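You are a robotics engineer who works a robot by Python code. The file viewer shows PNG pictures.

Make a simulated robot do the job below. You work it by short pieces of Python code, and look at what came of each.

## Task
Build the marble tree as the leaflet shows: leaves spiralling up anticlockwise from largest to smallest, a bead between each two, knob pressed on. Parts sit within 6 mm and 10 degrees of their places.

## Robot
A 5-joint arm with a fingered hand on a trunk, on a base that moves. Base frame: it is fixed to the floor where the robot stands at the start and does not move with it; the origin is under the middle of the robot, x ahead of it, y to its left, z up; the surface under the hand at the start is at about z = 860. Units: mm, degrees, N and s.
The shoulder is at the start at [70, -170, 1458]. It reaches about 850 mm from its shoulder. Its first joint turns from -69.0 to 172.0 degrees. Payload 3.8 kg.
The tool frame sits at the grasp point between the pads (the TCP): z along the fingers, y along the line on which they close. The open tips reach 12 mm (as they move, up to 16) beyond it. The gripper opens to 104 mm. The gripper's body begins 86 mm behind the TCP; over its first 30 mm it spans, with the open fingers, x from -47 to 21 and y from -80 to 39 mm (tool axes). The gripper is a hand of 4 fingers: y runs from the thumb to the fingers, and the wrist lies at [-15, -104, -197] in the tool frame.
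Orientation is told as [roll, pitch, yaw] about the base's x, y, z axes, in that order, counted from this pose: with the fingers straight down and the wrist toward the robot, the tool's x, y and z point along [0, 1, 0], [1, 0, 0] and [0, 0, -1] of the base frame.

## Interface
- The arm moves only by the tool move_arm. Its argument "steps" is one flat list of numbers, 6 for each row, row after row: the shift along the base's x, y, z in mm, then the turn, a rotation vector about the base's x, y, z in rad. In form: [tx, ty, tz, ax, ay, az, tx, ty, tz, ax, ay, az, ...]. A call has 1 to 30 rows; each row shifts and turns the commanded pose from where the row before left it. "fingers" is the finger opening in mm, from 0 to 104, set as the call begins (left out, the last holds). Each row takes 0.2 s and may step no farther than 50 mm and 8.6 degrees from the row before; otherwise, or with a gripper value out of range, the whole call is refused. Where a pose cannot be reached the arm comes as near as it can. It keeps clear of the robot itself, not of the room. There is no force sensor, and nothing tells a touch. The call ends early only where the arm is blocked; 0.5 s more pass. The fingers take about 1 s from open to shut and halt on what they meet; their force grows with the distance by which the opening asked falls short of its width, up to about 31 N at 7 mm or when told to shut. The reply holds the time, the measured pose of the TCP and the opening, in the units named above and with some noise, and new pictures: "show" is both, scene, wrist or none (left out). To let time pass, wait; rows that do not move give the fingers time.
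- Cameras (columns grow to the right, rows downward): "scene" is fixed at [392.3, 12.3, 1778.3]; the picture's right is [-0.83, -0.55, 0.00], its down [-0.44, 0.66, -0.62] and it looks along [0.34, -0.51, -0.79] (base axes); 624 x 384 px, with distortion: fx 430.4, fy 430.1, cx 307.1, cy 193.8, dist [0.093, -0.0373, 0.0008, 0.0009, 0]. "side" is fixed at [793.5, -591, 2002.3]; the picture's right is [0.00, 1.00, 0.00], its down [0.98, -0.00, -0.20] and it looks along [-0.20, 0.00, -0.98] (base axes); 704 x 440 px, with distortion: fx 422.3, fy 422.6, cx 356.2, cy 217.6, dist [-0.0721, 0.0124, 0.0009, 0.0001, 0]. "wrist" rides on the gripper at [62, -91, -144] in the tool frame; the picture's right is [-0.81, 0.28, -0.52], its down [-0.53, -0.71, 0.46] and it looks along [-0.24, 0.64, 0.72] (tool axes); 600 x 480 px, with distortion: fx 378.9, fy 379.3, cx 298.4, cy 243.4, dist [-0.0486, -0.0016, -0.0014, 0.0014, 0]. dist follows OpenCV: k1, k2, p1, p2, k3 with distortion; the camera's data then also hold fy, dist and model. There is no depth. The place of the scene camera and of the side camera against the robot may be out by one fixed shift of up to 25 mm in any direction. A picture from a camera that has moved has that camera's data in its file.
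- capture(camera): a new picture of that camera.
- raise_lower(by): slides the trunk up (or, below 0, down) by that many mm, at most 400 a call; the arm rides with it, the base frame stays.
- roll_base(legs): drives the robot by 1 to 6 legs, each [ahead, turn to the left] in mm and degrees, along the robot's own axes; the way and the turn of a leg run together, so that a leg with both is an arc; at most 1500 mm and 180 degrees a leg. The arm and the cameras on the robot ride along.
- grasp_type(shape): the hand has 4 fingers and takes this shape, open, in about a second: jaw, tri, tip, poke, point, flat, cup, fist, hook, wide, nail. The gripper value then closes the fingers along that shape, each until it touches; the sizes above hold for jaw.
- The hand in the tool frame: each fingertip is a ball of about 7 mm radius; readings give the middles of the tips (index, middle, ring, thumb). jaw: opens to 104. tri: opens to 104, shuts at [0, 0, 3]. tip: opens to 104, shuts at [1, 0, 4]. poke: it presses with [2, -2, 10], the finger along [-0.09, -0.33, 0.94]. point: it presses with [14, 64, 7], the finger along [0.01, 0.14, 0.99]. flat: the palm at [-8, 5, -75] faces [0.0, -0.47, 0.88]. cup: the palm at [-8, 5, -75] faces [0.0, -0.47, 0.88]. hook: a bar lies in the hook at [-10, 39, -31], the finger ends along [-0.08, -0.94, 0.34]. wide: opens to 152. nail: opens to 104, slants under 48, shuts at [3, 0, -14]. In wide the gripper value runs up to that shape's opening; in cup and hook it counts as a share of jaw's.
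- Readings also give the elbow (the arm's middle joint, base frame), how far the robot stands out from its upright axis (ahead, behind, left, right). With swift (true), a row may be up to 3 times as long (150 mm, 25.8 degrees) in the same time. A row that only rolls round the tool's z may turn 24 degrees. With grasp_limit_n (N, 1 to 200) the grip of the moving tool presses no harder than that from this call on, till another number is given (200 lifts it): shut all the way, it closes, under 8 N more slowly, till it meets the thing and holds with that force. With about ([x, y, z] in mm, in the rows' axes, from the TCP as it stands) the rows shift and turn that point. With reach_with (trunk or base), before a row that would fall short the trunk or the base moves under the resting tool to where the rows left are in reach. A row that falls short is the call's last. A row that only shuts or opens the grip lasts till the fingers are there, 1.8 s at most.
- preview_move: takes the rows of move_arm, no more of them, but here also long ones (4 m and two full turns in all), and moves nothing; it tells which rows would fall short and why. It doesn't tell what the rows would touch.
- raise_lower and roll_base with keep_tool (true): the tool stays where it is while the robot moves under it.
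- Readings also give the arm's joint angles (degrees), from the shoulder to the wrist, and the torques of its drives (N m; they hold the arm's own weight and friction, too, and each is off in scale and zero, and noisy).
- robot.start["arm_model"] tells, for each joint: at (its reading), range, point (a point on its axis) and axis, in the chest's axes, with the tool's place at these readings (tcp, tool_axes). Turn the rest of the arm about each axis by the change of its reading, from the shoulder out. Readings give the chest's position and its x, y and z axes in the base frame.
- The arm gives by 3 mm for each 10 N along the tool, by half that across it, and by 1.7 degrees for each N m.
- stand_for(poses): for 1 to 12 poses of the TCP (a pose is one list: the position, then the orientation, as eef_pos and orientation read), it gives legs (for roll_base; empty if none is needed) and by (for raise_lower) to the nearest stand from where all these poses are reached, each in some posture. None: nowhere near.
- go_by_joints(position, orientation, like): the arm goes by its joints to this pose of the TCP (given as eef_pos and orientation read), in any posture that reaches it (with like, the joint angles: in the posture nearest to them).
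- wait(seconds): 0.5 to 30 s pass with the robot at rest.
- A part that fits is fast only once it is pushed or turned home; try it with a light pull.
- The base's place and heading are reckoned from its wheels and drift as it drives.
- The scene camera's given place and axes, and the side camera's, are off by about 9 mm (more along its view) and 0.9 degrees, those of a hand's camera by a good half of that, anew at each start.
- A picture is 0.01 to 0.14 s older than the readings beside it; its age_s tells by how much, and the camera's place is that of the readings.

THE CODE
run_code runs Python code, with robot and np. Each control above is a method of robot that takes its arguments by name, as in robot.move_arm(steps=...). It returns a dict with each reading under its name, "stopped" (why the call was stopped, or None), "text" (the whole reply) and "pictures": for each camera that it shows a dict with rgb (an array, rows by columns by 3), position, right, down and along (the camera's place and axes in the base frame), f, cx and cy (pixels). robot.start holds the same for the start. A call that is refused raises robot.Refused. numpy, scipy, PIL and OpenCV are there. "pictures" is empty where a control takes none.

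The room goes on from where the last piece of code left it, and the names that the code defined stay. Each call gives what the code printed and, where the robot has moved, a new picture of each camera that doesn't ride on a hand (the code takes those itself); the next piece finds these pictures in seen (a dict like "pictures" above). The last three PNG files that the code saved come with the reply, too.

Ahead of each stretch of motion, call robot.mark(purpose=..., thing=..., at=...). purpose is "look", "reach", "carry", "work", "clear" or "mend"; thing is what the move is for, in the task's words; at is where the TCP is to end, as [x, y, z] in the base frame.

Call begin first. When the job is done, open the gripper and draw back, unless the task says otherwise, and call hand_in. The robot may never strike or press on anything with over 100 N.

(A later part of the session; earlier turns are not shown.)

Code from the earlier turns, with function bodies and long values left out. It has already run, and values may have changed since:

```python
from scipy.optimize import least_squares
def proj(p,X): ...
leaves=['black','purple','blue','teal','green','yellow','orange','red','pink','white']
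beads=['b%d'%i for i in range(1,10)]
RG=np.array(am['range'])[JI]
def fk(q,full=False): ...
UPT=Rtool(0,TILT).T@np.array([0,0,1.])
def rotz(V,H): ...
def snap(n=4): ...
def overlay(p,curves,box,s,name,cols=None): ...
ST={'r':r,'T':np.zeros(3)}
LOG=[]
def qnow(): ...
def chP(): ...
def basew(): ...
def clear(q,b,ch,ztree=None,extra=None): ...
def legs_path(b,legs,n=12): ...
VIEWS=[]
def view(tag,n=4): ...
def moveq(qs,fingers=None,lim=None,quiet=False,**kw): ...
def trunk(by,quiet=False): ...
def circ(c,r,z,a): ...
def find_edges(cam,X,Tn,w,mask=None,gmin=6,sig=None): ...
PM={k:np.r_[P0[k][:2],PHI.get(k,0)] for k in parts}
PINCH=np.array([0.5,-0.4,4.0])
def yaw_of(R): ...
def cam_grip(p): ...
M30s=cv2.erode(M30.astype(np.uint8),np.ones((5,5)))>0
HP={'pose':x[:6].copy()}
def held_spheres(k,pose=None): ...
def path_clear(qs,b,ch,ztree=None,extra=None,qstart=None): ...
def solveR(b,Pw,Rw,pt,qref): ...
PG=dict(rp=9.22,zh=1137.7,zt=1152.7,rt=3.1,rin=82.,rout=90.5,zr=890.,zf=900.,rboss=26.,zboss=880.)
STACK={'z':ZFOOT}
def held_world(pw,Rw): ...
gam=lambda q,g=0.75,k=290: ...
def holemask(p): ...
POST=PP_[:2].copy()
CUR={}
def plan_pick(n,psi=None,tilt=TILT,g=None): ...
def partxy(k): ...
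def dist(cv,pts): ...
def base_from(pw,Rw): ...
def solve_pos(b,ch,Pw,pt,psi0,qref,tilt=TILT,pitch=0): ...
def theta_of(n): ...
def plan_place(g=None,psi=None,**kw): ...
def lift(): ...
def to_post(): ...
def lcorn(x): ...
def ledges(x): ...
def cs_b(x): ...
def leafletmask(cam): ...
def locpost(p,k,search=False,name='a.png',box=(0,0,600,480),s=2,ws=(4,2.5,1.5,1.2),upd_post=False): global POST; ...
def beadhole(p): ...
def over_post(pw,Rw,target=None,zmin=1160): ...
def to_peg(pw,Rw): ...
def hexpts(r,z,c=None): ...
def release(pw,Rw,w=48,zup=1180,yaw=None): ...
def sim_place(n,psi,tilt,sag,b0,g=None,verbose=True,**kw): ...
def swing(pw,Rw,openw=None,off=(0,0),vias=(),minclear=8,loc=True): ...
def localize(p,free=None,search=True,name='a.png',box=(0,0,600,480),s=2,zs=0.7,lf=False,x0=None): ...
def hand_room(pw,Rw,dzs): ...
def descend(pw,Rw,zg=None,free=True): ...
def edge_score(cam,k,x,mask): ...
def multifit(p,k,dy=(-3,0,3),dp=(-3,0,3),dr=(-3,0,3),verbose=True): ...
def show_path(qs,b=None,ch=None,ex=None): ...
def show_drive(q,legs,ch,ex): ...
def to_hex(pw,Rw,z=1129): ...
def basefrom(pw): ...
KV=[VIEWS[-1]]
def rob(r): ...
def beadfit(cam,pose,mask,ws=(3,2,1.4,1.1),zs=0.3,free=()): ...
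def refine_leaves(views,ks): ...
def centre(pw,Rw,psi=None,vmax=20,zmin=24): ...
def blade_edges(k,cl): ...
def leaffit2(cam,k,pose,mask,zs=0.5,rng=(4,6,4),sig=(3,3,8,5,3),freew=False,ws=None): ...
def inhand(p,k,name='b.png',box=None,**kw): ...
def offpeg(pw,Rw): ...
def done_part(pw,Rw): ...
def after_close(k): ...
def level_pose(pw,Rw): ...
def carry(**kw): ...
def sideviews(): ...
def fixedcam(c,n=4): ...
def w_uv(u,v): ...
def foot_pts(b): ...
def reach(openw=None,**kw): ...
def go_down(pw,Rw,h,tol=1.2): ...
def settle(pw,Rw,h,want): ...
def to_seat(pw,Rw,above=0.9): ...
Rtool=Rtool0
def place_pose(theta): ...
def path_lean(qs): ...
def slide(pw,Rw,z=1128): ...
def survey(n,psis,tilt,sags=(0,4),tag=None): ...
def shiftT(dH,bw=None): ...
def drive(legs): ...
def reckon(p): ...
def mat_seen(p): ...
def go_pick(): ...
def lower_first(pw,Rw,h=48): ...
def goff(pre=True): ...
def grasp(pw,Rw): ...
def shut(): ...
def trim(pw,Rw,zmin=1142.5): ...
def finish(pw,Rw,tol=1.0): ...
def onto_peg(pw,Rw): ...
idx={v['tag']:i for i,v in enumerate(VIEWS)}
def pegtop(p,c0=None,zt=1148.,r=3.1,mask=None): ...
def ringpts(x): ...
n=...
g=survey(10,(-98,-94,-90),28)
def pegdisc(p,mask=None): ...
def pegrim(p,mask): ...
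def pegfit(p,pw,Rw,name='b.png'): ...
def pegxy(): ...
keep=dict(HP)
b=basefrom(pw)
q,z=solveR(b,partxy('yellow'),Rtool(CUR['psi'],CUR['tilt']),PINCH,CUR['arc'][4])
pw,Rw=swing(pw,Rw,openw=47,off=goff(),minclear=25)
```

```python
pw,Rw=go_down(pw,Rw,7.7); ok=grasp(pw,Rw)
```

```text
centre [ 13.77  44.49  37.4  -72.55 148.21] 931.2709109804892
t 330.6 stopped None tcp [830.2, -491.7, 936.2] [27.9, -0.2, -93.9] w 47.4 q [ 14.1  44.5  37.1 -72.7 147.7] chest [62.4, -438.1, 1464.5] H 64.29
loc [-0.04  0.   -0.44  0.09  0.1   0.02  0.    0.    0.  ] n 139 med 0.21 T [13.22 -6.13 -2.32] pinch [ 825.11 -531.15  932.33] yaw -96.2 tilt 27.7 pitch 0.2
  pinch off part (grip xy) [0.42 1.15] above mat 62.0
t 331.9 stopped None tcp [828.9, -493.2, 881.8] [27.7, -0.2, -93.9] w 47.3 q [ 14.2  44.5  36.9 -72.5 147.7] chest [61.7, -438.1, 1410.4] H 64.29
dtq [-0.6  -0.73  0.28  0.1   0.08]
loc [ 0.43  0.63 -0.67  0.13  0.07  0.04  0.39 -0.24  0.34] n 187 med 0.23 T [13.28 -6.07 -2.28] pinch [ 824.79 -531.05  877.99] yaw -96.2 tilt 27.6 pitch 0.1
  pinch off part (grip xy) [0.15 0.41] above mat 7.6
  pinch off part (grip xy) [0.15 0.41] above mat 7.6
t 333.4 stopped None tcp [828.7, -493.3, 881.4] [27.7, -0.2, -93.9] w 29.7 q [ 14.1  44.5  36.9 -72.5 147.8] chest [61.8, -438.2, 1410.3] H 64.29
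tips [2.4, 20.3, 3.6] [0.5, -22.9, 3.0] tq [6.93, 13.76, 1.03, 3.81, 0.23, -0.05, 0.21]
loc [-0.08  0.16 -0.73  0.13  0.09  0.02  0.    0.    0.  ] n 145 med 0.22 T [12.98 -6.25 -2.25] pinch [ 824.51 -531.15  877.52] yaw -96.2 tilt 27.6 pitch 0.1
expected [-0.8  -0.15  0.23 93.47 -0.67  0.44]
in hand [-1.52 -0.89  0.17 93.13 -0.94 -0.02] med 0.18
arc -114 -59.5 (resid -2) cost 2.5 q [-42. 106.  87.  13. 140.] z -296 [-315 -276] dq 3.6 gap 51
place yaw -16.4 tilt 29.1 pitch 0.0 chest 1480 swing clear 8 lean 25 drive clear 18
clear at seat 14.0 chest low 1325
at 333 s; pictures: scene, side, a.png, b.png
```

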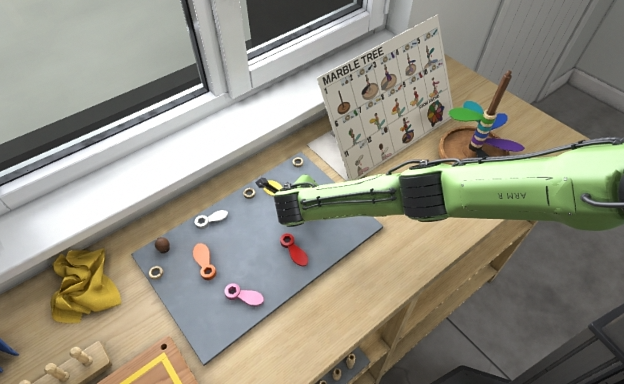

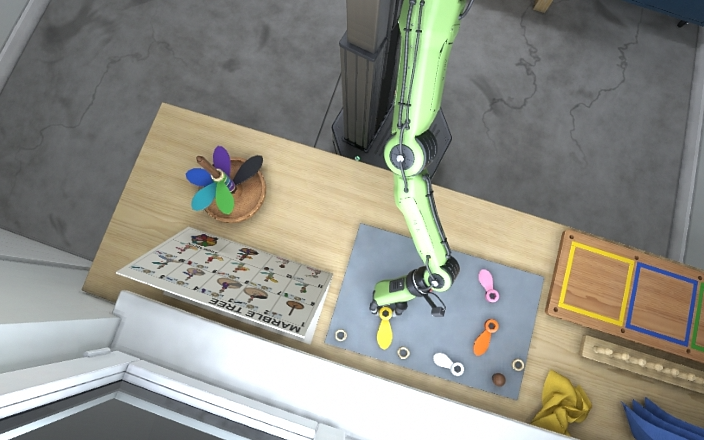

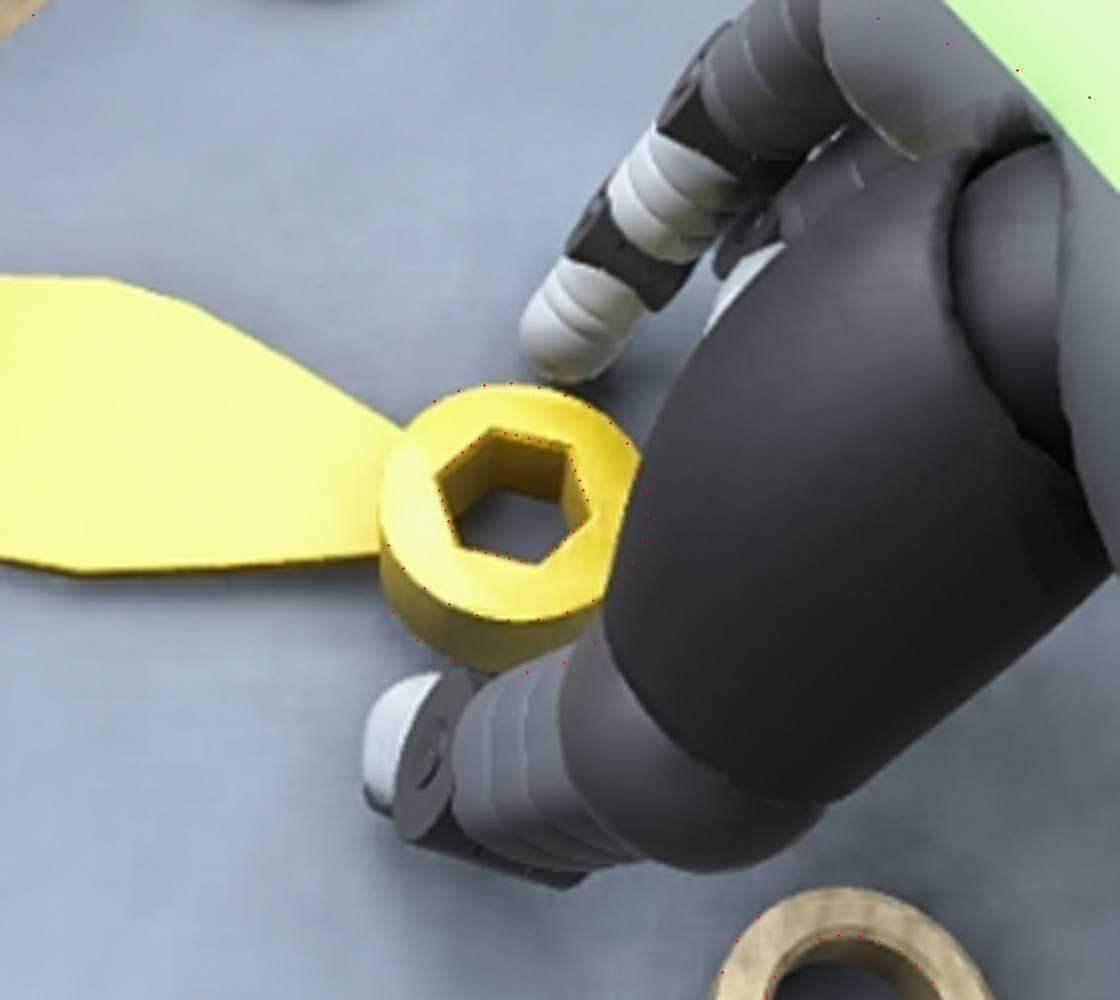

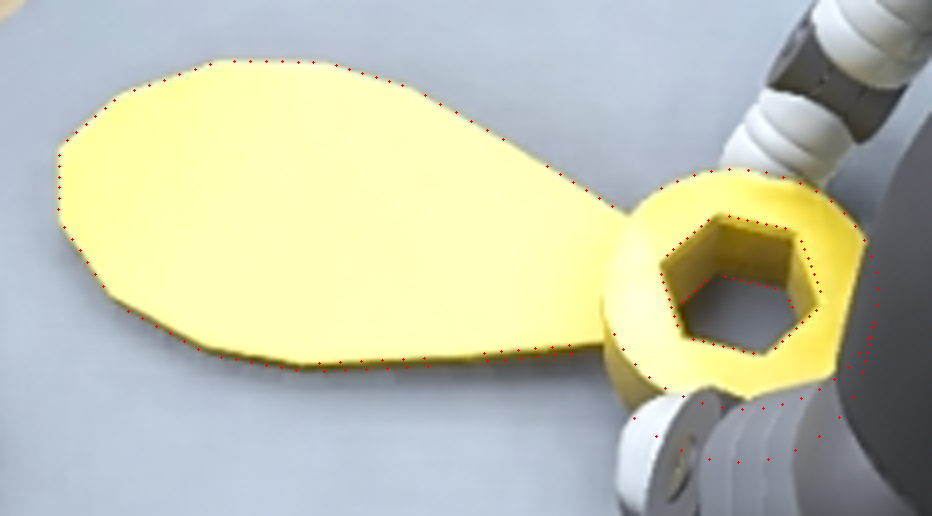

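```python
def best_via(q1,b,ch,ex,want=45,qa=None,seed=0,n=250):
    qa=qnow() if qa is None else qa; rng=np.random.default_rng(seed); zt=STACK['z']+2
    from scipy.interpolate import PchipInterpolator
    def ev(vs):
        K=np.array([qa]+vs+[q1]); D=np.r_[0,np.cumsum(np.linalg.norm(np.diff(K,axis=0),axis=1)+1e-6)]; Q=PchipInterpolator(D,K)(np.linspace(0,D[-1],17))
        if (Q<RG[:,0]+3).any() or (Q>RG[:,1]-3).any(): return 1e9,0,0,0
        F=[fk(q) for q in Q]; P=np.array([f[0] for f in F]); L=np.linalg.norm(np.diff(P,axis=0),axis=1).sum(); lean=max(np.degrees(np.arccos(min(1,(f[1]@UPT)[2]))) for f in F)
        cl=np.array([clear(q,b,ch,zt,ex) for q in Q]); s=np.r_[0,np.cumsum(np.linalg.norm(np.diff(P,axis=0),axis=1))]; need=np.minimum(want,np.minimum(cl[0]+0.35*s,cl[-1]+0.35*(s[-1]-s)))
        return np.maximum(0,need-cl).max()*10+L/12+D[-1]/6+lean*0.9,cl[1:-1].min(),L,lean
    base=ev([]); bestv=(base,[]); mid=(qa+q1)/2; sg=12
    for i in range(n):
        v=(bestv[1][0] if bestv[1] else mid)+rng.normal(size=5)*sg*(1-i/n*0.85); r=ev([v])
        if r[0]<bestv[0][0]-(3 if not bestv[1] else 0): bestv=(r,[v])
    print('plain: clear %.0f len %.0f lean %.0f'%base[1:],'| via',[v.round() for v in bestv[1]],'clear %.0f len %.0f lean %.0f'%bestv[0][1:]); return bestv[1]
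CUR['chest']=1486
p=lift(); plan_place(CUR['g2']); o=CUR['arc2']; ex=held_spheres('yellow'); CUR['vias']=best_via(o[4],basew(),chP()[2],ex); show_path(CUR['vias']+[o[4]],ex=ex); show_drive(o[4],[o[1:3]],chP()[2],ex)
```

```text
t 334.8 stopped None tcp [830.8, -493.0, 957.7] [27.7, -0.3, -93.9] w 28.3 q [ 14.   44.5  37.2 -72.8 147.8] chest [62.7, -437.6, 1484.5] H 64.29
[2.4, 20.3, 3.6] [0.8, -23.2, 2.4]
in hand [-1.25  0.01 -0.03 92.55 -1.03  0.27] med 0.2
arc -115 -59.5 (resid -2) cost 2.5 q [-42. 106.  87.  14. 139.] z -296 [-315 -275] dq 3.6 gap 50
place yaw -15.8 tilt 29.0 pitch 0.3 chest 1480 swing clear 7 lean 25 drive clear 18
clear at seat 14.0 chest low 1325
plain: clear 8 len 737 lean 24 | via [array([-35.,  63.,  95., -49., 145.])] clear 45 len 428 lean 4
[ 12.  45.  40. -73. 148.] tcp [ 942. -266.  957.] min 41 32 lean 2
[  7.  45.  47. -72. 148.] tcp [ 940. -262.  959.] min 44 31 lean 1
[  0.  46.  55. -71. 148.] tcp [ 934. -256.  963.] min 49 31 lean 2
[ -6.  47.  63. -69. 148.] tcp [ 924. -247.  968.] min 55 31 lean 3
[-12.  49.  71. -67. 147.] tcp [ 910. -237.  974.] min 62 31 lean 3
[-17.  51.  77. -65. 147.] tcp [ 893. -226.  981.] min 69 31 lean 3
[-22.  53.  83. -62. 147.] tcp [ 875. -214.  988.] min 76 31 lean 3
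[-27.  55.  88. -59. 146.] tcp [ 855. -203.  995.] min 83 31 lean 2
[-31.  58.  92. -55. 146.] tcp [ 838. -190. 1003.] min 91 31 lean 2
[-34.  62.  95. -50. 146.] tcp [ 827. -177. 1014.] min 102 31 lean 2
[-36.  66.  95. -44. 145.] tcp [ 828. -160. 1029.] min 117 31 lean 3
[-38.  70.  95. -38. 144.] tcp [ 826. -139. 1046.] min 134 31 lean 3
[-39.  75.  95. -32. 144.] tcp [ 821. -118. 1062.] min 151 31 lean 3
[-40.  79.  94. -26. 143.] tcp [ 813.  -97. 1079.] min 168 31 lean 4
[-40.  83.  93. -20. 142.] tcp [ 804.  -77. 1096.] min 185 31 lean 4
[-41.  88.  93. -13. 142.] tcp [ 793.  -59. 1113.] min 201 31 lean 3
[-41.  92.  92.  -7. 141.] tcp [ 781.  -42. 1131.] min 219 31 lean 3
[-42.  96.  90.  -0. 140.] tcp [ 769.  -27. 1149.] min 236 31 lean 2
[-42. 101.  89.   6. 140.] tcp [ 757.  -14. 1169.] min 255 31 lean 1
[-42. 105.  87.  12. 139.] tcp [ 748.   -4. 1185.] min 270 31 lean 1
[-42. 106.  87.  14. 139.] tcp [ 744.   -1. 1192.] min 277 32 lean 1
[(277, 32), (277, 32), (277, 32), (254, 19), (209, 10), (172, 10), (152, 9), (156, 9), (164, 0), (140, 13), (102, 4), (52, 29), (23, 29)] gap [ 48.  49.  52.  59.  69.  82.  98. 117. 126. 127. 131. 137. 146.]
at 335 s; pictures: scene, side, b.png
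```

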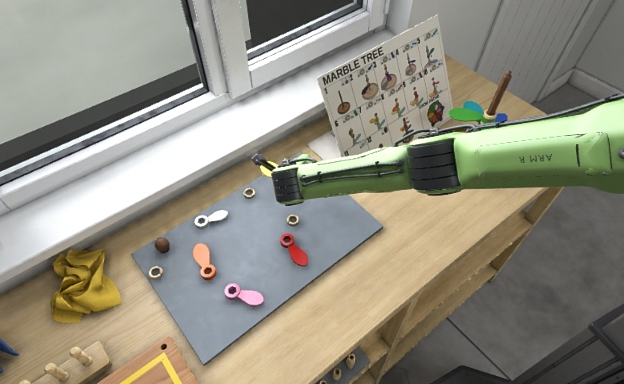

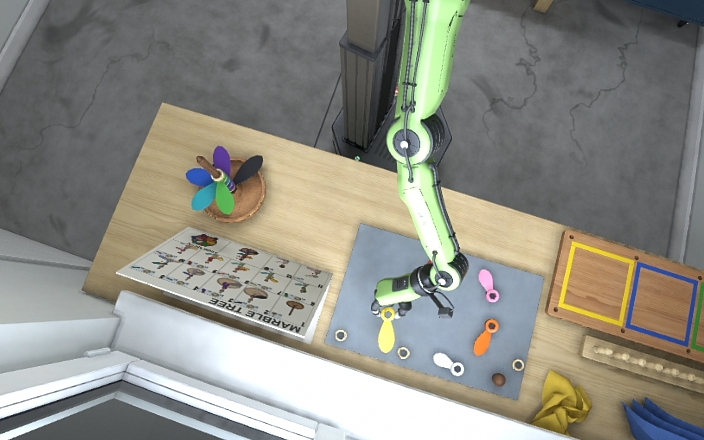

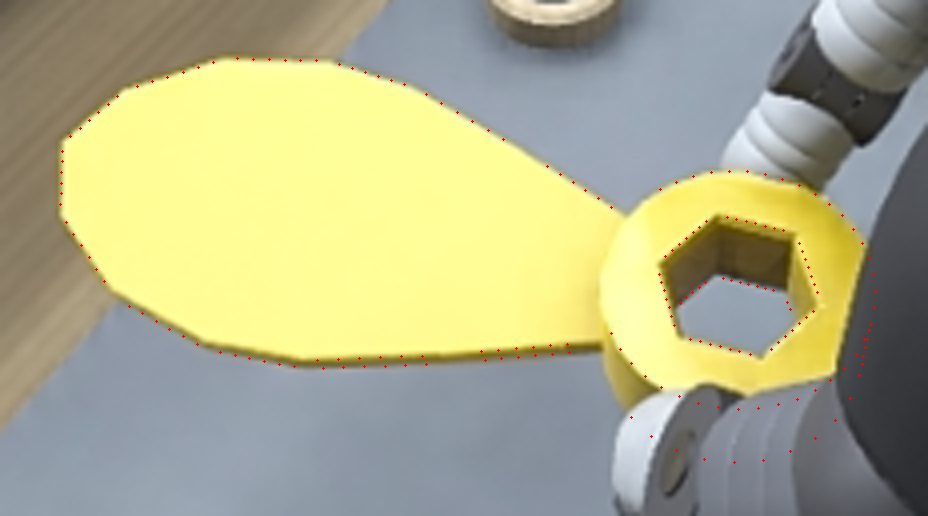

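```python
def to_post():
    k=CUR['k']; o=CUR['arc2']
    moveq(list(CUR.get('vias') or [])+[o[4]]); CUR['vias']=None; drive(CUR.get('legs') or [o[1:3]]); CUR['legs']=None
    p=view(k+' at post',10); inhand(p,k,name=None,zs=0.5 if k in leaves else 0.05); pw,Rw=locpost(p,k,search=True); print('base',basew(),'planned',o[3]); return pw,Rw
def inhand(p,k,name='b.png',box=None,**kw):
    cg=cam_grip(p); kw.setdefault('zs',0.3 if k in leaves else 0.05); mask=M30s
    x,m,X=(leaffit2(cg,k,HP['pose'],mask,**kw) if k in leaves else beadfit(cg,HP['pose'],mask,**kw)); HP['pose']=x; print('in hand',x,'med',round(m,2)); uv=proj(cg,X)
    if name:
        lo=np.maximum(uv.min(0)-14,0).astype(int); hi=np.minimum(uv.max(0)+14,[600,480]).astype(int); overlay(gam(p,.8,265),[uv],box or (*lo,*hi),4 if k in leaves else 6,name)
    return x
def carry(**kw):
    k=CUR['k']; plan_place(CUR['g2'],**kw); before=HP['pose'].copy(); p=lift(); d=HP['pose']-before
    if np.abs(d[:3]).max()>3 or np.abs(d[3:]).max()>7: print('CHECK hold',d); return None,None
    plan_place(CUR['g2'],**kw); o=CUR['arc2']; ex=held_spheres(k); zarr=chP()[2]+o[5]; print('arrive z',round(zarr))
    if zarr<1171:
        trunk(min(1486.5-chP()[2],1181-zarr)); zarr=chP()[2]+o[5]; assert zarr>1167
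    CUR['vias']=best_via(o[4],basew(),chP()[2],ex) if np.abs(o[4]-qnow()).max()>25 else []
    assert path_clear(CUR['vias']+[o[4]],basew(),chP()[2],STACK['z']+2,ex)>10
    legs=CUR.get('legs') or [o[1:3]]
    assert min(clear(o[4],b,chP()[2],STACK['z']+2,ex) for b in legs_path(basew(),legs,40))>1
    return to_post()
def reach(openw=None,**kw):
    k=CUR['k']; pw,Rw=go_pick(); KV.append(VIEWS[-1]); pw,Rw=lower_first(pw,Rw); b=basefrom(pw)
    q,z=solveR(b,partxy(k),Rtool(CUR['psi'],CUR['tilt']),PINCH,CUR['arc'][4]); vias=best_via(q,b,chP()[2],None) if np.abs(q-qnow()).max()>25 else []
    pw,Rw=swing(pw,Rw,openw=openw or (44 if k in beads else 47),off=goff(),vias=vias,**kw); KV.append(VIEWS[-1]); return pw,Rw
pw,Rw=to_post()
```

```text
t 339.6 stopped None tcp [705.4, -185.9, 1190.6] [29.3, -0.4, 46.0] w 27.7 q [-41.8 106.   86.6  14.3 138.9] chest [62.7, -438.1, 1484.7] H 64.29
t 342.8 stopped None tcp [507.4, -937.6, 1192.4] [29.1, 0.0, -14.8] w 26.4 q [-42.1 106.4  86.6  14.1 139.2] chest [-26.8, -500.7, 1485.2] H 3.55
in hand [-1.1  -1.27  0.04 91.99  0.44  0.24] med 0.18
locpost [-2.18 -2.53  0.66 -0.05 -0.01 -0.03  0.47 -0.35  0.    0.15  0.07] n [22, 40, 69, 57] med 0.16 T [ 1.83 -7.42 -1.25]
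  part: off post (grip xy) [-2.69 -6.89] z mid 1189.6 yaw,pitch,roll [75.97  1.41  0.23] | hand yaw -16.0 tilt 29.0 pitch 0.0
base [ -35.9  -507.41    2.3 ] planned [ -34.59 -504.77    2.56]
at 343 s; pictures: scene, side, a.png
```

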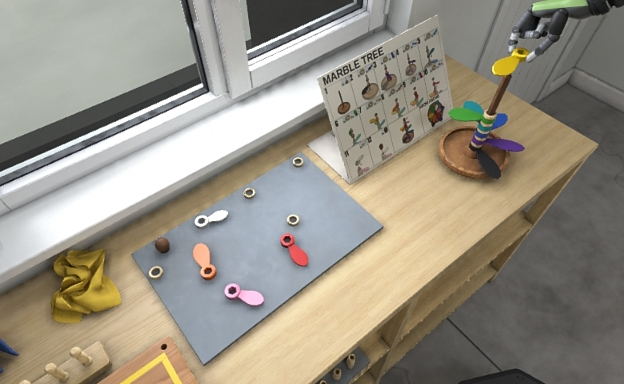

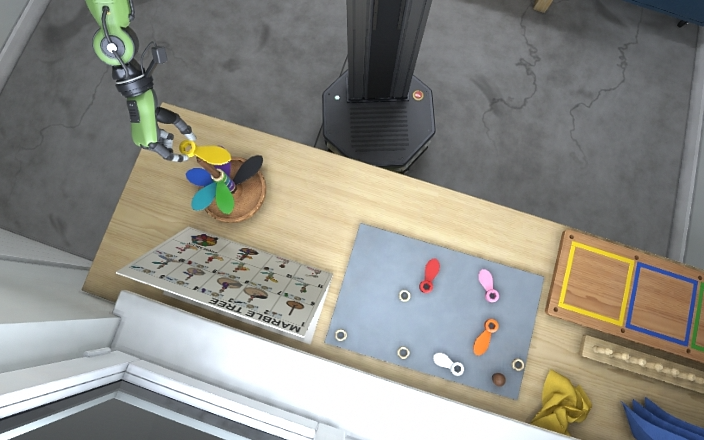

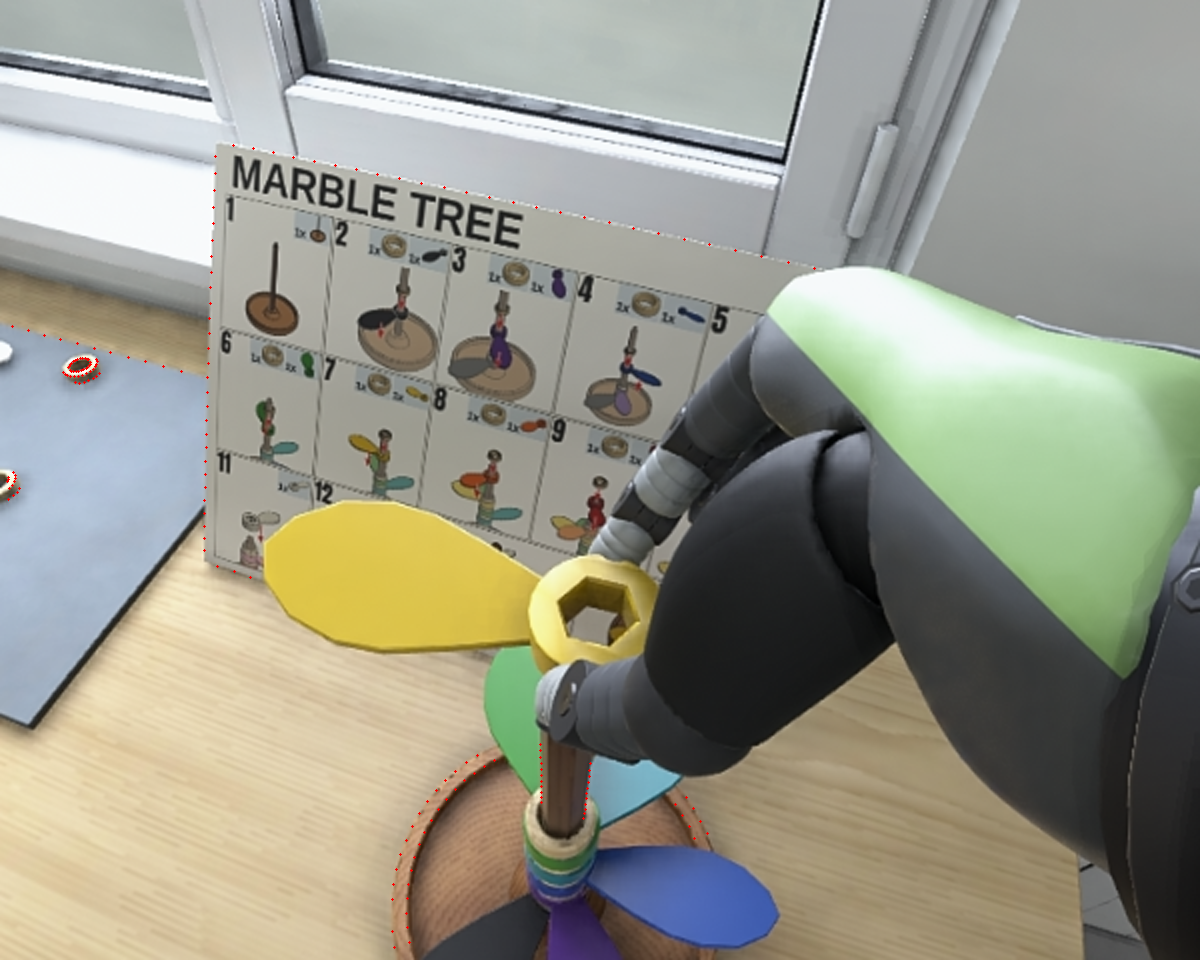

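```python
pw,Rw=onto_peg(pw,Rw); print(offpeg(pw,Rw))
```

```text
aim [-40.92 106.7   86.5   15.69 139.97] 1200.441216362052
t 344.3 stopped None tcp [511.3, -931.5, 1204.2] [30.2, -0.3, -14.4] w 26.4 q [-41.  106.6  86.8  15.1 139.8] chest [-28.1, -500.2, 1487.7] H 3.57
in hand [-1.12 -1.29  0.06 91.89  0.45  0.04] med 0.16
locpost [ 0.13 -0.29 -0.06 -0.01 -0.03  0.04  0.01  0.13  0.    0.17  0.02] n [25, 40, 107, 57] med 0.15 T [ 1.26 -8.19 -1.21]
  part: off post (grip xy) [-0.83 -0.35] z mid 1200.3 yaw,pitch,roll [76.38  0.24 -0.33] | hand yaw -15.5 tilt 30.2 pitch 0.4
t 345.5 stopped None tcp [511.1, -932.2, 1152.8] [30.2, -0.3, -14.4] w 27.2 q [-41.  106.7  86.7  15.2 139.9] chest [-28.4, -500.9, 1434.8] H 3.57
in hand [-0.81 -1.07  0.2  90.05 -0.15  1.78] med 0.16
locpost [ 0.17  0.29  0.27 -0.04 -0.   -0.    0.13 -0.26  0.01  0.09  0.02] n [9, 41, 64, 61] med 0.17 T [ 1.34 -7.62 -1.21]
  part: off post (grip xy) [-0.62 -0.11] z mid 1149.1 yaw,pitch,roll [74.54 -0.33  1.43] | hand yaw -15.5 tilt 30.2 pitch 0.3
  part off peg: disc [-1.25 -0.24] 19 rim [-0.69 -0.12] 24 post [-0.62 -0.11]
[-0.69 -0.12]
at 345 s; pictures: scene, side, b.png
```

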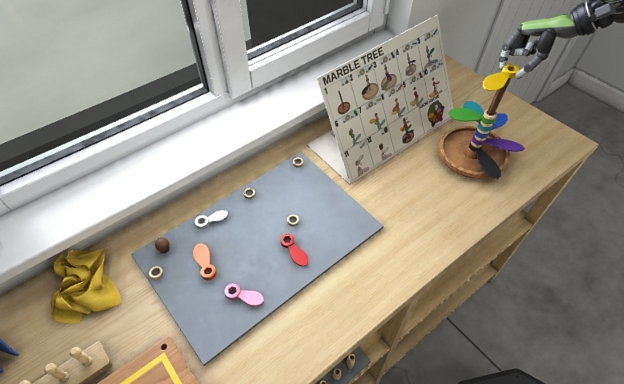

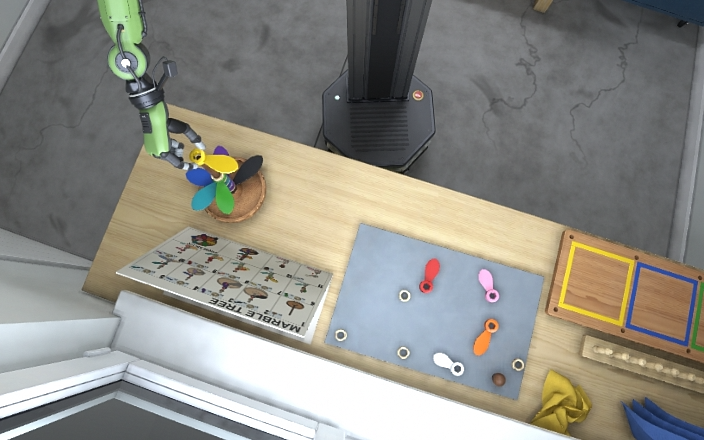

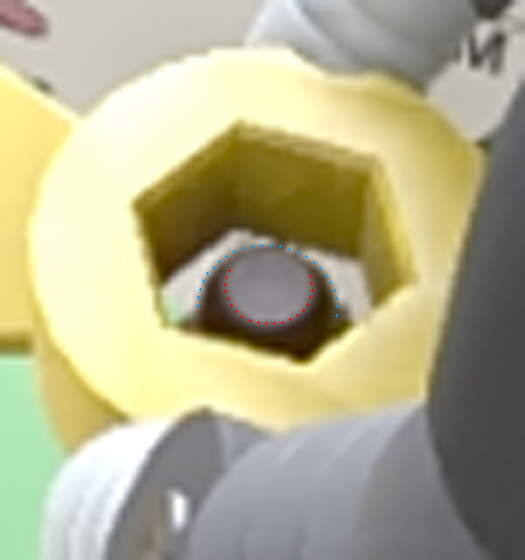

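```python
inhand(VIEWS[-1],'yellow',name='c.png'); pw,Rw=finish(pw,Rw,tol=0.6)
```

```text
in hand [-0.87 -1.09  0.29 90.01 -0.1   1.82] med 0.15
aim [-39.9  106.08  86.27  16.72 137.25] 1154.751172544954
t 346.2 stopped None tcp [511.3, -932.2, 1156.6] [30.3, -1.6, -11.8] w 27.2 q [-39.8 106.   85.9  17.5 137.3] chest [-27.9, -501.3, 1433.6] H 3.57
in hand [-0.93 -1.12  0.41 89.97 -0.1   1.93] med 0.12
locpost [ 0.05  0.12  0.68 -0.04 -0.03 -0.08  0.36 -0.28  0.    0.27  0.01] n [15, 40, 104, 59] med 0.15 T [ 2.34 -6.53 -1.29]
  part: off post (grip xy) [ 0.06 -0.18] z mid 1154.8 yaw,pitch,roll [76.9  -0.36  0.19] | hand yaw -13.1 tilt 30.3 pitch 1.7
  part off peg: disc [ 0.06 -0.18] 0 rim [ 0.17 -0.17] 16 post [ 0.06 -0.18]
t 347.2 stopped None tcp [512.5, -932.4, 1131.3] [30.3, -1.6, -12.1] w 26.5 q [-39.9 106.   86.   17.3 137.4] chest [-28.0, -501.4, 1409.5] H 3.55
in hand [-1.01  0.2   1.7  94.   -0.31  1.51] med 0.14
  shift in hand [-0.08  1.32  1.29  4.03 -0.21 -0.43]
locpost [-0.31 -0.08  0.63  0.01 -0.02  0.06  0.34 -0.11  0.02  0.2  -0.06] n [6, 41, 75, 60] med 0.19 T [ 0.69 -7.01 -1.23]
  part: off post (grip xy) [-0.35 -0.01] z mid 1130.6 yaw,pitch,roll [80.77 -0.45 -0.15] | hand yaw -13.2 tilt 30.3 pitch 1.6
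  tq [ 9.27 12.7  -0.48  0.45  0.23]
CHECK before sliding on [[ 7.2 -1.9 -0.1]
 [ 0.7  3.  -0.1]]
at 347 s; pictures: scene, side, c.png, b.png
```

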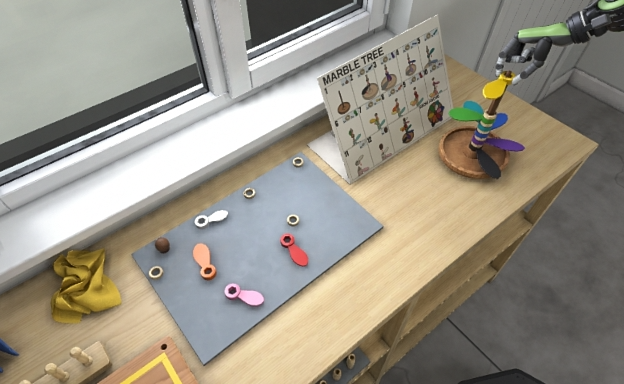

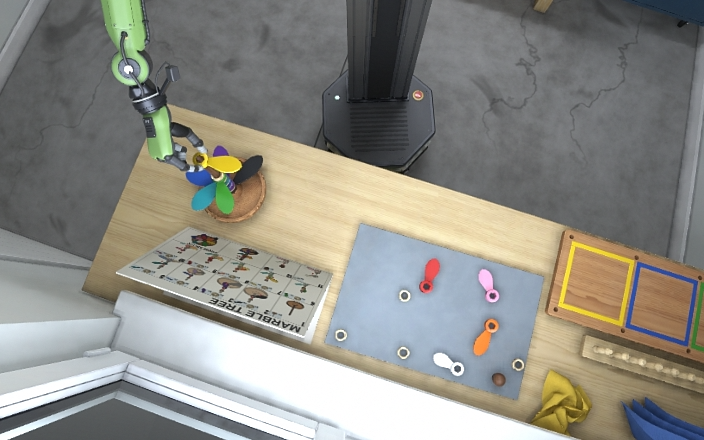

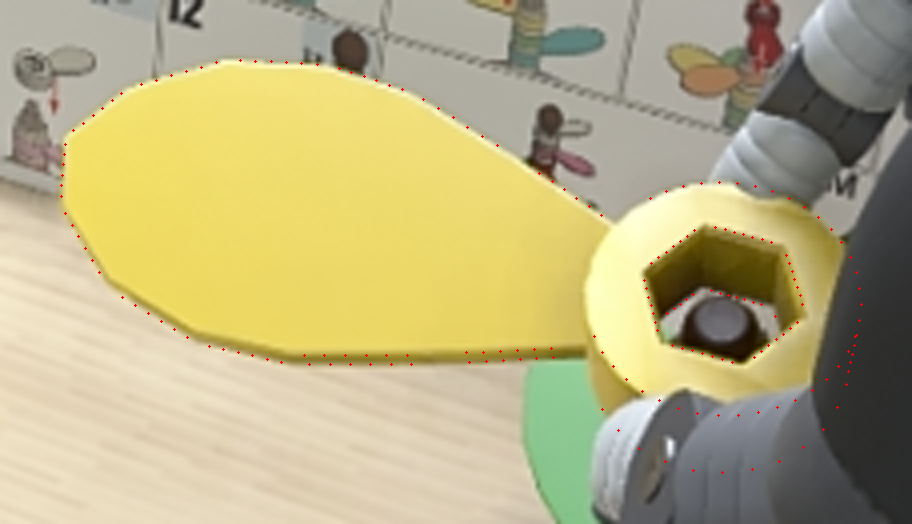

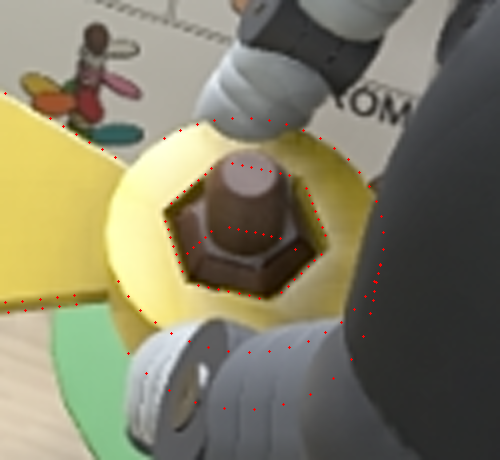

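```python
import inspect
print(n,pw,Rw)
from PIL import Image
r=robot.capture(camera='wrist'); Image.fromarray(r['pictures']['wrist']['rgb']).resize((1200,960),Image.LANCZOS).save('w.png')
print(r['text'])
```

```text
[[ 0.25 -0.97]
 [ 0.07 -1.  ]
 [-0.1  -0.99]
 [-0.27 -0.96]
 [-0.43 -0.9 ]
 [-0.58 -0.81]
 [-0.71 -0.7 ]
 [-0.82 -0.57]
 [-0.9  -0.43]
 [-0.96 -0.27]
 [-0.99 -0.1 ]
 [-1.    0.07]
 [-0.97  0.24]
 [-0.92  0.4 ]
 [-0.83  0.55]
 [-0.73  0.69]
 [-0.59  0.8 ]
 [-0.44  0.9 ]
 [-0.27  0.96]
 [-0.1   1.  ]
 [ 0.08  1.  ]
 [ 0.26  0.97]
 [ 0.43  0.9 ]
 [ 0.58  0.81]
 [ 0.72  0.7 ]
 [ 0.83  0.56]
 [ 0.91  0.41]
 [ 0.97  0.25]
 [ 1.    0.07]
 [ 1.   -0.1 ]
 [ 0.96 -0.27]
 [ 0.9  -0.43]
 [ 0.82 -0.58]
 [ 0.7  -0.71]
 [ 0.57 -0.82]
 [ 0.41 -0.91]
 [ 0.25 -0.97]
 [ 0.08 -1.  ]
 [-0.1  -1.  ]
 [-0.27 -0.96]
 [-0.43 -0.9 ]
 [-0.58 -0.81]
 [-0.71 -0.7 ]
 [-0.82 -0.57]
 [-0.91 -0.42]
 [-0.96 -0.26]
 [-1.   -0.1 ]
 [-1.    0.07]
 [-0.97  0.24]
 [-0.92  0.4 ]
 [-0.83  0.55]
 [-0.72  0.69]
 [-0.59  0.81]
 [-0.44  0.9 ]
 [-0.27  0.96]
 [-0.09  1.  ]
 [ 0.09  1.  ]
 [ 0.26  0.96]
 [ 0.43  0.9 ]
 [ 0.58  0.81]
 [ 0.72  0.7 ]
 [ 0.83  0.56]
 [ 0.91  0.41]
 [ 0.97  0.25]
 [ 1.    0.08]
 [ 1.   -0.09]
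 [ 0.96 -0.26]
 [ 0.91 -0.42]
 [ 0.82 -0.58]
 [ 0.71 -0.71]
 [ 0.57 -0.82]
 [ 0.42 -0.91]] [ 492.78 -951.26 1132.12] [[ 0.18  0.97  0.14]
 [ 0.84 -0.23  0.48]
 [ 0.5   0.03 -0.86]]
taken
at 347 s; pictures: w.png
```

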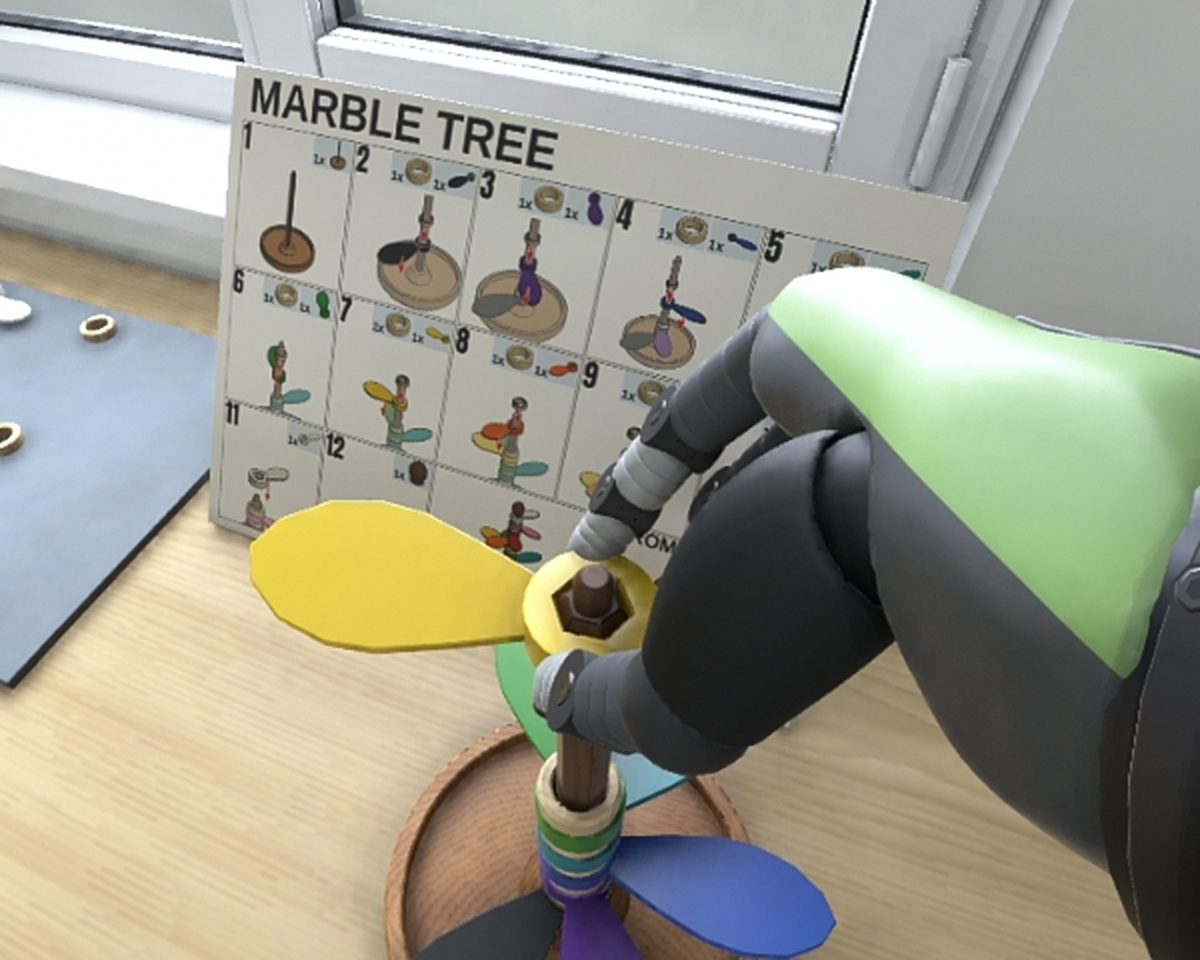

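```python
p,_=snap(10)
im=Image.fromarray(np.clip(p['rgb'],0,255).astype(np.uint8)).crop((230,220,370,400)).resize((980,1260),Image.BICUBIC); im.save('a.png')
print(ST['r']['fingertips'], ST['r'].keys())
print(CUR, HP['pose'], PINCH, STACK)
for l in LOG[-8:]:
    print(np.round(l['fingertips'],1).tolist(), l.get('gripper'), l.get('opening'), l.get('time'))
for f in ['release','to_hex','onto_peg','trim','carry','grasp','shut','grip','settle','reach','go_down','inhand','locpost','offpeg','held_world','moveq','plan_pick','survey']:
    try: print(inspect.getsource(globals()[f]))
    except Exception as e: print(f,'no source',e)
```

```text
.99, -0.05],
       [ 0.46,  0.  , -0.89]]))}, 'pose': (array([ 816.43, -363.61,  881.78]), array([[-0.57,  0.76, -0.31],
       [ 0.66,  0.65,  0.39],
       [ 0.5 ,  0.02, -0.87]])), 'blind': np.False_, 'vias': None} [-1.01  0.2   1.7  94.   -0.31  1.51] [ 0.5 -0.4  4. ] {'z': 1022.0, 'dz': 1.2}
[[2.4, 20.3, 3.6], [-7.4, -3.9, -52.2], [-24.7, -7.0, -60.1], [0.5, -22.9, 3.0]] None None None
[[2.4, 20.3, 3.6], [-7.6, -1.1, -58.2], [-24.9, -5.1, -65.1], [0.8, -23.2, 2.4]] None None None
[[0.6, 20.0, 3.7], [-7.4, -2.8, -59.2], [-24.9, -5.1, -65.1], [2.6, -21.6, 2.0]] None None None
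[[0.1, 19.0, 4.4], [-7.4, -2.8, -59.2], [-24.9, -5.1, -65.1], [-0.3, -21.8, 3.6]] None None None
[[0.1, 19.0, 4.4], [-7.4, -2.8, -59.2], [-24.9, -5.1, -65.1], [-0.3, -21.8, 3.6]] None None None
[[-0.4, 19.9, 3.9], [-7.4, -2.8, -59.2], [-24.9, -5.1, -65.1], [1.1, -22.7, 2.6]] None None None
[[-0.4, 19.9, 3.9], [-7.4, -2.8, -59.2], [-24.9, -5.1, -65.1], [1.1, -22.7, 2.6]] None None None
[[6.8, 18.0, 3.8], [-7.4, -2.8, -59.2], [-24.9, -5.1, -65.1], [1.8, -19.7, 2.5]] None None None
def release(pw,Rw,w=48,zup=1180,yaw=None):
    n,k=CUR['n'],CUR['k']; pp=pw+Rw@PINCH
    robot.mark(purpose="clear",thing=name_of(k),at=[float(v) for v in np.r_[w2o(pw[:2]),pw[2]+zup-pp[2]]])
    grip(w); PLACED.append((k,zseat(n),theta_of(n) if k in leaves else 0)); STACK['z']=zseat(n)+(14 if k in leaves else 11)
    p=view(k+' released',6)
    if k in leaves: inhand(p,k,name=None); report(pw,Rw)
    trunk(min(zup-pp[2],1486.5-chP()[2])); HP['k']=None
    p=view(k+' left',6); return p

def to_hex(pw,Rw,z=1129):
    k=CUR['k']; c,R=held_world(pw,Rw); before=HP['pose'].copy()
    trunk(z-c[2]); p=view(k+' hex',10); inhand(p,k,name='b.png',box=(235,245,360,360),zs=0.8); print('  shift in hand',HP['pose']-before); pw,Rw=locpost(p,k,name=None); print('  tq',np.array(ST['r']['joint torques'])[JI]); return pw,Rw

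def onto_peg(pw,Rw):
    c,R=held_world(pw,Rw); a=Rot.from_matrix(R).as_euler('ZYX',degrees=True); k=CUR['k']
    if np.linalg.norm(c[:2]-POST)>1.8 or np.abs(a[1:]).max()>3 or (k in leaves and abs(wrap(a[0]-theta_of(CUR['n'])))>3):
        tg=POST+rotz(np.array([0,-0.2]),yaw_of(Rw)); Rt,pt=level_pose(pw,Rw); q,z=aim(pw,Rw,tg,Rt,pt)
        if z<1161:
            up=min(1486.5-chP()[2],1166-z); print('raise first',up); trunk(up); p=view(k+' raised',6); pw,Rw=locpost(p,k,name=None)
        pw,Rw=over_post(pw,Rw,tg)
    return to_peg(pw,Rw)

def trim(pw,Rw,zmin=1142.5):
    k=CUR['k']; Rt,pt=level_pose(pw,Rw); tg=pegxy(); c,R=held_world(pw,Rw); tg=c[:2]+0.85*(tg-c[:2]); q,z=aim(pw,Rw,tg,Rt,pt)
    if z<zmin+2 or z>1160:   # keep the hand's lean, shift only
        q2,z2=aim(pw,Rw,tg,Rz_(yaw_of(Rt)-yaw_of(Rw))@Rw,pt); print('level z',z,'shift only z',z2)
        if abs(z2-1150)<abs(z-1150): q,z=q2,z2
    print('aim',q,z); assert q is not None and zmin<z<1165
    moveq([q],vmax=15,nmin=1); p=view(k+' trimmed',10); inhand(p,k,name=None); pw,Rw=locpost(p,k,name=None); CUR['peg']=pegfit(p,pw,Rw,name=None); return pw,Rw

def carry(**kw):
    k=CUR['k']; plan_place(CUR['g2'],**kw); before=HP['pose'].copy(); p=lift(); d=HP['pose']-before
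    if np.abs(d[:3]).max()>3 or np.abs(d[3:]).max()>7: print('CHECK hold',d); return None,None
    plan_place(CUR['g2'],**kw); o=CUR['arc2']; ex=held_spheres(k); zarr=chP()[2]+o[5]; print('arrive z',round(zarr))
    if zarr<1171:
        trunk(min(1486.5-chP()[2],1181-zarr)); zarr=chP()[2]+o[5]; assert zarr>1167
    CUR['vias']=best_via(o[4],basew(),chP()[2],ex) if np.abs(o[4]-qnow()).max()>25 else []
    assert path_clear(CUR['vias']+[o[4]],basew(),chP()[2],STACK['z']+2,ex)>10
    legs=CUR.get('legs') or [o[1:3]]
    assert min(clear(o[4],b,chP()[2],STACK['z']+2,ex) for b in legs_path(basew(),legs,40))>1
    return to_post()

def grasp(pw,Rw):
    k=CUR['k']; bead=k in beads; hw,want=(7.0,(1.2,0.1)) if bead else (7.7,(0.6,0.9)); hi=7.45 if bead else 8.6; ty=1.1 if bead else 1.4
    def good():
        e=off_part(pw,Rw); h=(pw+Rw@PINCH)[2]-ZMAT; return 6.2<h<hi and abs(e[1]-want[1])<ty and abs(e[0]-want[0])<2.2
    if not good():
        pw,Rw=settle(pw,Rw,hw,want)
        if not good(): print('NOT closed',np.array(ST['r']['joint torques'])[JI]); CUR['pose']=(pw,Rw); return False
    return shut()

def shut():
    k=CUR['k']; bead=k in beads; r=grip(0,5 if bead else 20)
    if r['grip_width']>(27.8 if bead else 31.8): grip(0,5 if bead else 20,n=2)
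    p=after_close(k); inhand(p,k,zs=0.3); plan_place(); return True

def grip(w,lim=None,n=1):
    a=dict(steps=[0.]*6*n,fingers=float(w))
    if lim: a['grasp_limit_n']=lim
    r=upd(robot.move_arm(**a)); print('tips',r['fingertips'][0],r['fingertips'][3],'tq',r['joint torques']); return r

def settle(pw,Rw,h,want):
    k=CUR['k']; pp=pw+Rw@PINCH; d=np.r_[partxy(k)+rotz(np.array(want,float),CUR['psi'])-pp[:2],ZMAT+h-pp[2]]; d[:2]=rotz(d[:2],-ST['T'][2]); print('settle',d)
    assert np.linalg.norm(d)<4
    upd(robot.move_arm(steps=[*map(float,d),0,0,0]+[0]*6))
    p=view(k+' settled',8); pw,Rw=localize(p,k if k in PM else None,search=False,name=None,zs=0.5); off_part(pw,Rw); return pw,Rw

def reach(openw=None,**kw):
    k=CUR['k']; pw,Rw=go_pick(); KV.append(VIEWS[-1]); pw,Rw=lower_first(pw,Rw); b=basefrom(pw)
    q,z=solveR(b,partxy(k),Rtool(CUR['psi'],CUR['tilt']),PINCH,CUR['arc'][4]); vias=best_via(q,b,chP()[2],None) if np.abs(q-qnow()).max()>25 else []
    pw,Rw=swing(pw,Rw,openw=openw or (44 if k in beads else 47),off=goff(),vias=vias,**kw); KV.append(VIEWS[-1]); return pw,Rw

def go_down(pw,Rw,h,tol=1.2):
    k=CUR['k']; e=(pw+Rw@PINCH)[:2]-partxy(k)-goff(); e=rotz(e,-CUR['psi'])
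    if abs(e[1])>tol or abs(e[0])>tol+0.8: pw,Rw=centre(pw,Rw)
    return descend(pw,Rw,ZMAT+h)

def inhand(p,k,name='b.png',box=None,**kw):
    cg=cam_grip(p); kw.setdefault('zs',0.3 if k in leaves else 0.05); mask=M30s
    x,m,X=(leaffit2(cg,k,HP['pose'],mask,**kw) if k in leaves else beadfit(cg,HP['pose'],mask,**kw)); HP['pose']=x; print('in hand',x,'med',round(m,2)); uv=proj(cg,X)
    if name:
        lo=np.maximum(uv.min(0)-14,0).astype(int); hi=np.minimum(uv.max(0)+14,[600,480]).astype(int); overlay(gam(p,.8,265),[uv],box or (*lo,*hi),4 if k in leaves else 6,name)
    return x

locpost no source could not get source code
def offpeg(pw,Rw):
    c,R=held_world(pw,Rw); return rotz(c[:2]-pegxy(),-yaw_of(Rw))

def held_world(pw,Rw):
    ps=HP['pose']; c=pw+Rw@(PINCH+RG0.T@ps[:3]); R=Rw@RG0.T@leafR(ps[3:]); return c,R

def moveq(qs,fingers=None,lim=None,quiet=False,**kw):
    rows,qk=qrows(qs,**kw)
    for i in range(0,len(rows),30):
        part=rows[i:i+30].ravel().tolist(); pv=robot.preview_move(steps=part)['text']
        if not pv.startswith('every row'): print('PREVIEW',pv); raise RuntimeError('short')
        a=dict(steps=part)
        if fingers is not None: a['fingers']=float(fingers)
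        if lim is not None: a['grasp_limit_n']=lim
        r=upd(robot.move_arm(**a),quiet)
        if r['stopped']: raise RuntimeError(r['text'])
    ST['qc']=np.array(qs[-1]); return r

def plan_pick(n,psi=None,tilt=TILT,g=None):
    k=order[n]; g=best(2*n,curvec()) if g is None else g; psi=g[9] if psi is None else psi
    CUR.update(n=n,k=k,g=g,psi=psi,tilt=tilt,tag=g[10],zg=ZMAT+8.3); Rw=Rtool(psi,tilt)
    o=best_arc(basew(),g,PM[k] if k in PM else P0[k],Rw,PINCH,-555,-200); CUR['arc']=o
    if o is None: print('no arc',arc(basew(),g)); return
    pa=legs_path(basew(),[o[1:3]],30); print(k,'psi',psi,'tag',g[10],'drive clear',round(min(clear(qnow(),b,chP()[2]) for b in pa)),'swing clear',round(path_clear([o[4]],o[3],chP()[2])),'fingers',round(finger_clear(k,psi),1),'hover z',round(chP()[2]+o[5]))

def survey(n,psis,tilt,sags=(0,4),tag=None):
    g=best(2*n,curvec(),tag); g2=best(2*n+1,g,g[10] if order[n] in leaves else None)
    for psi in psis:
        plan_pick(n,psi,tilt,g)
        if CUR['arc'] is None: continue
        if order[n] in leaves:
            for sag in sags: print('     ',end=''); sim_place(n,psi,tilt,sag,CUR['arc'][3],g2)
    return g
at 347 s; pictures: a.png
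```

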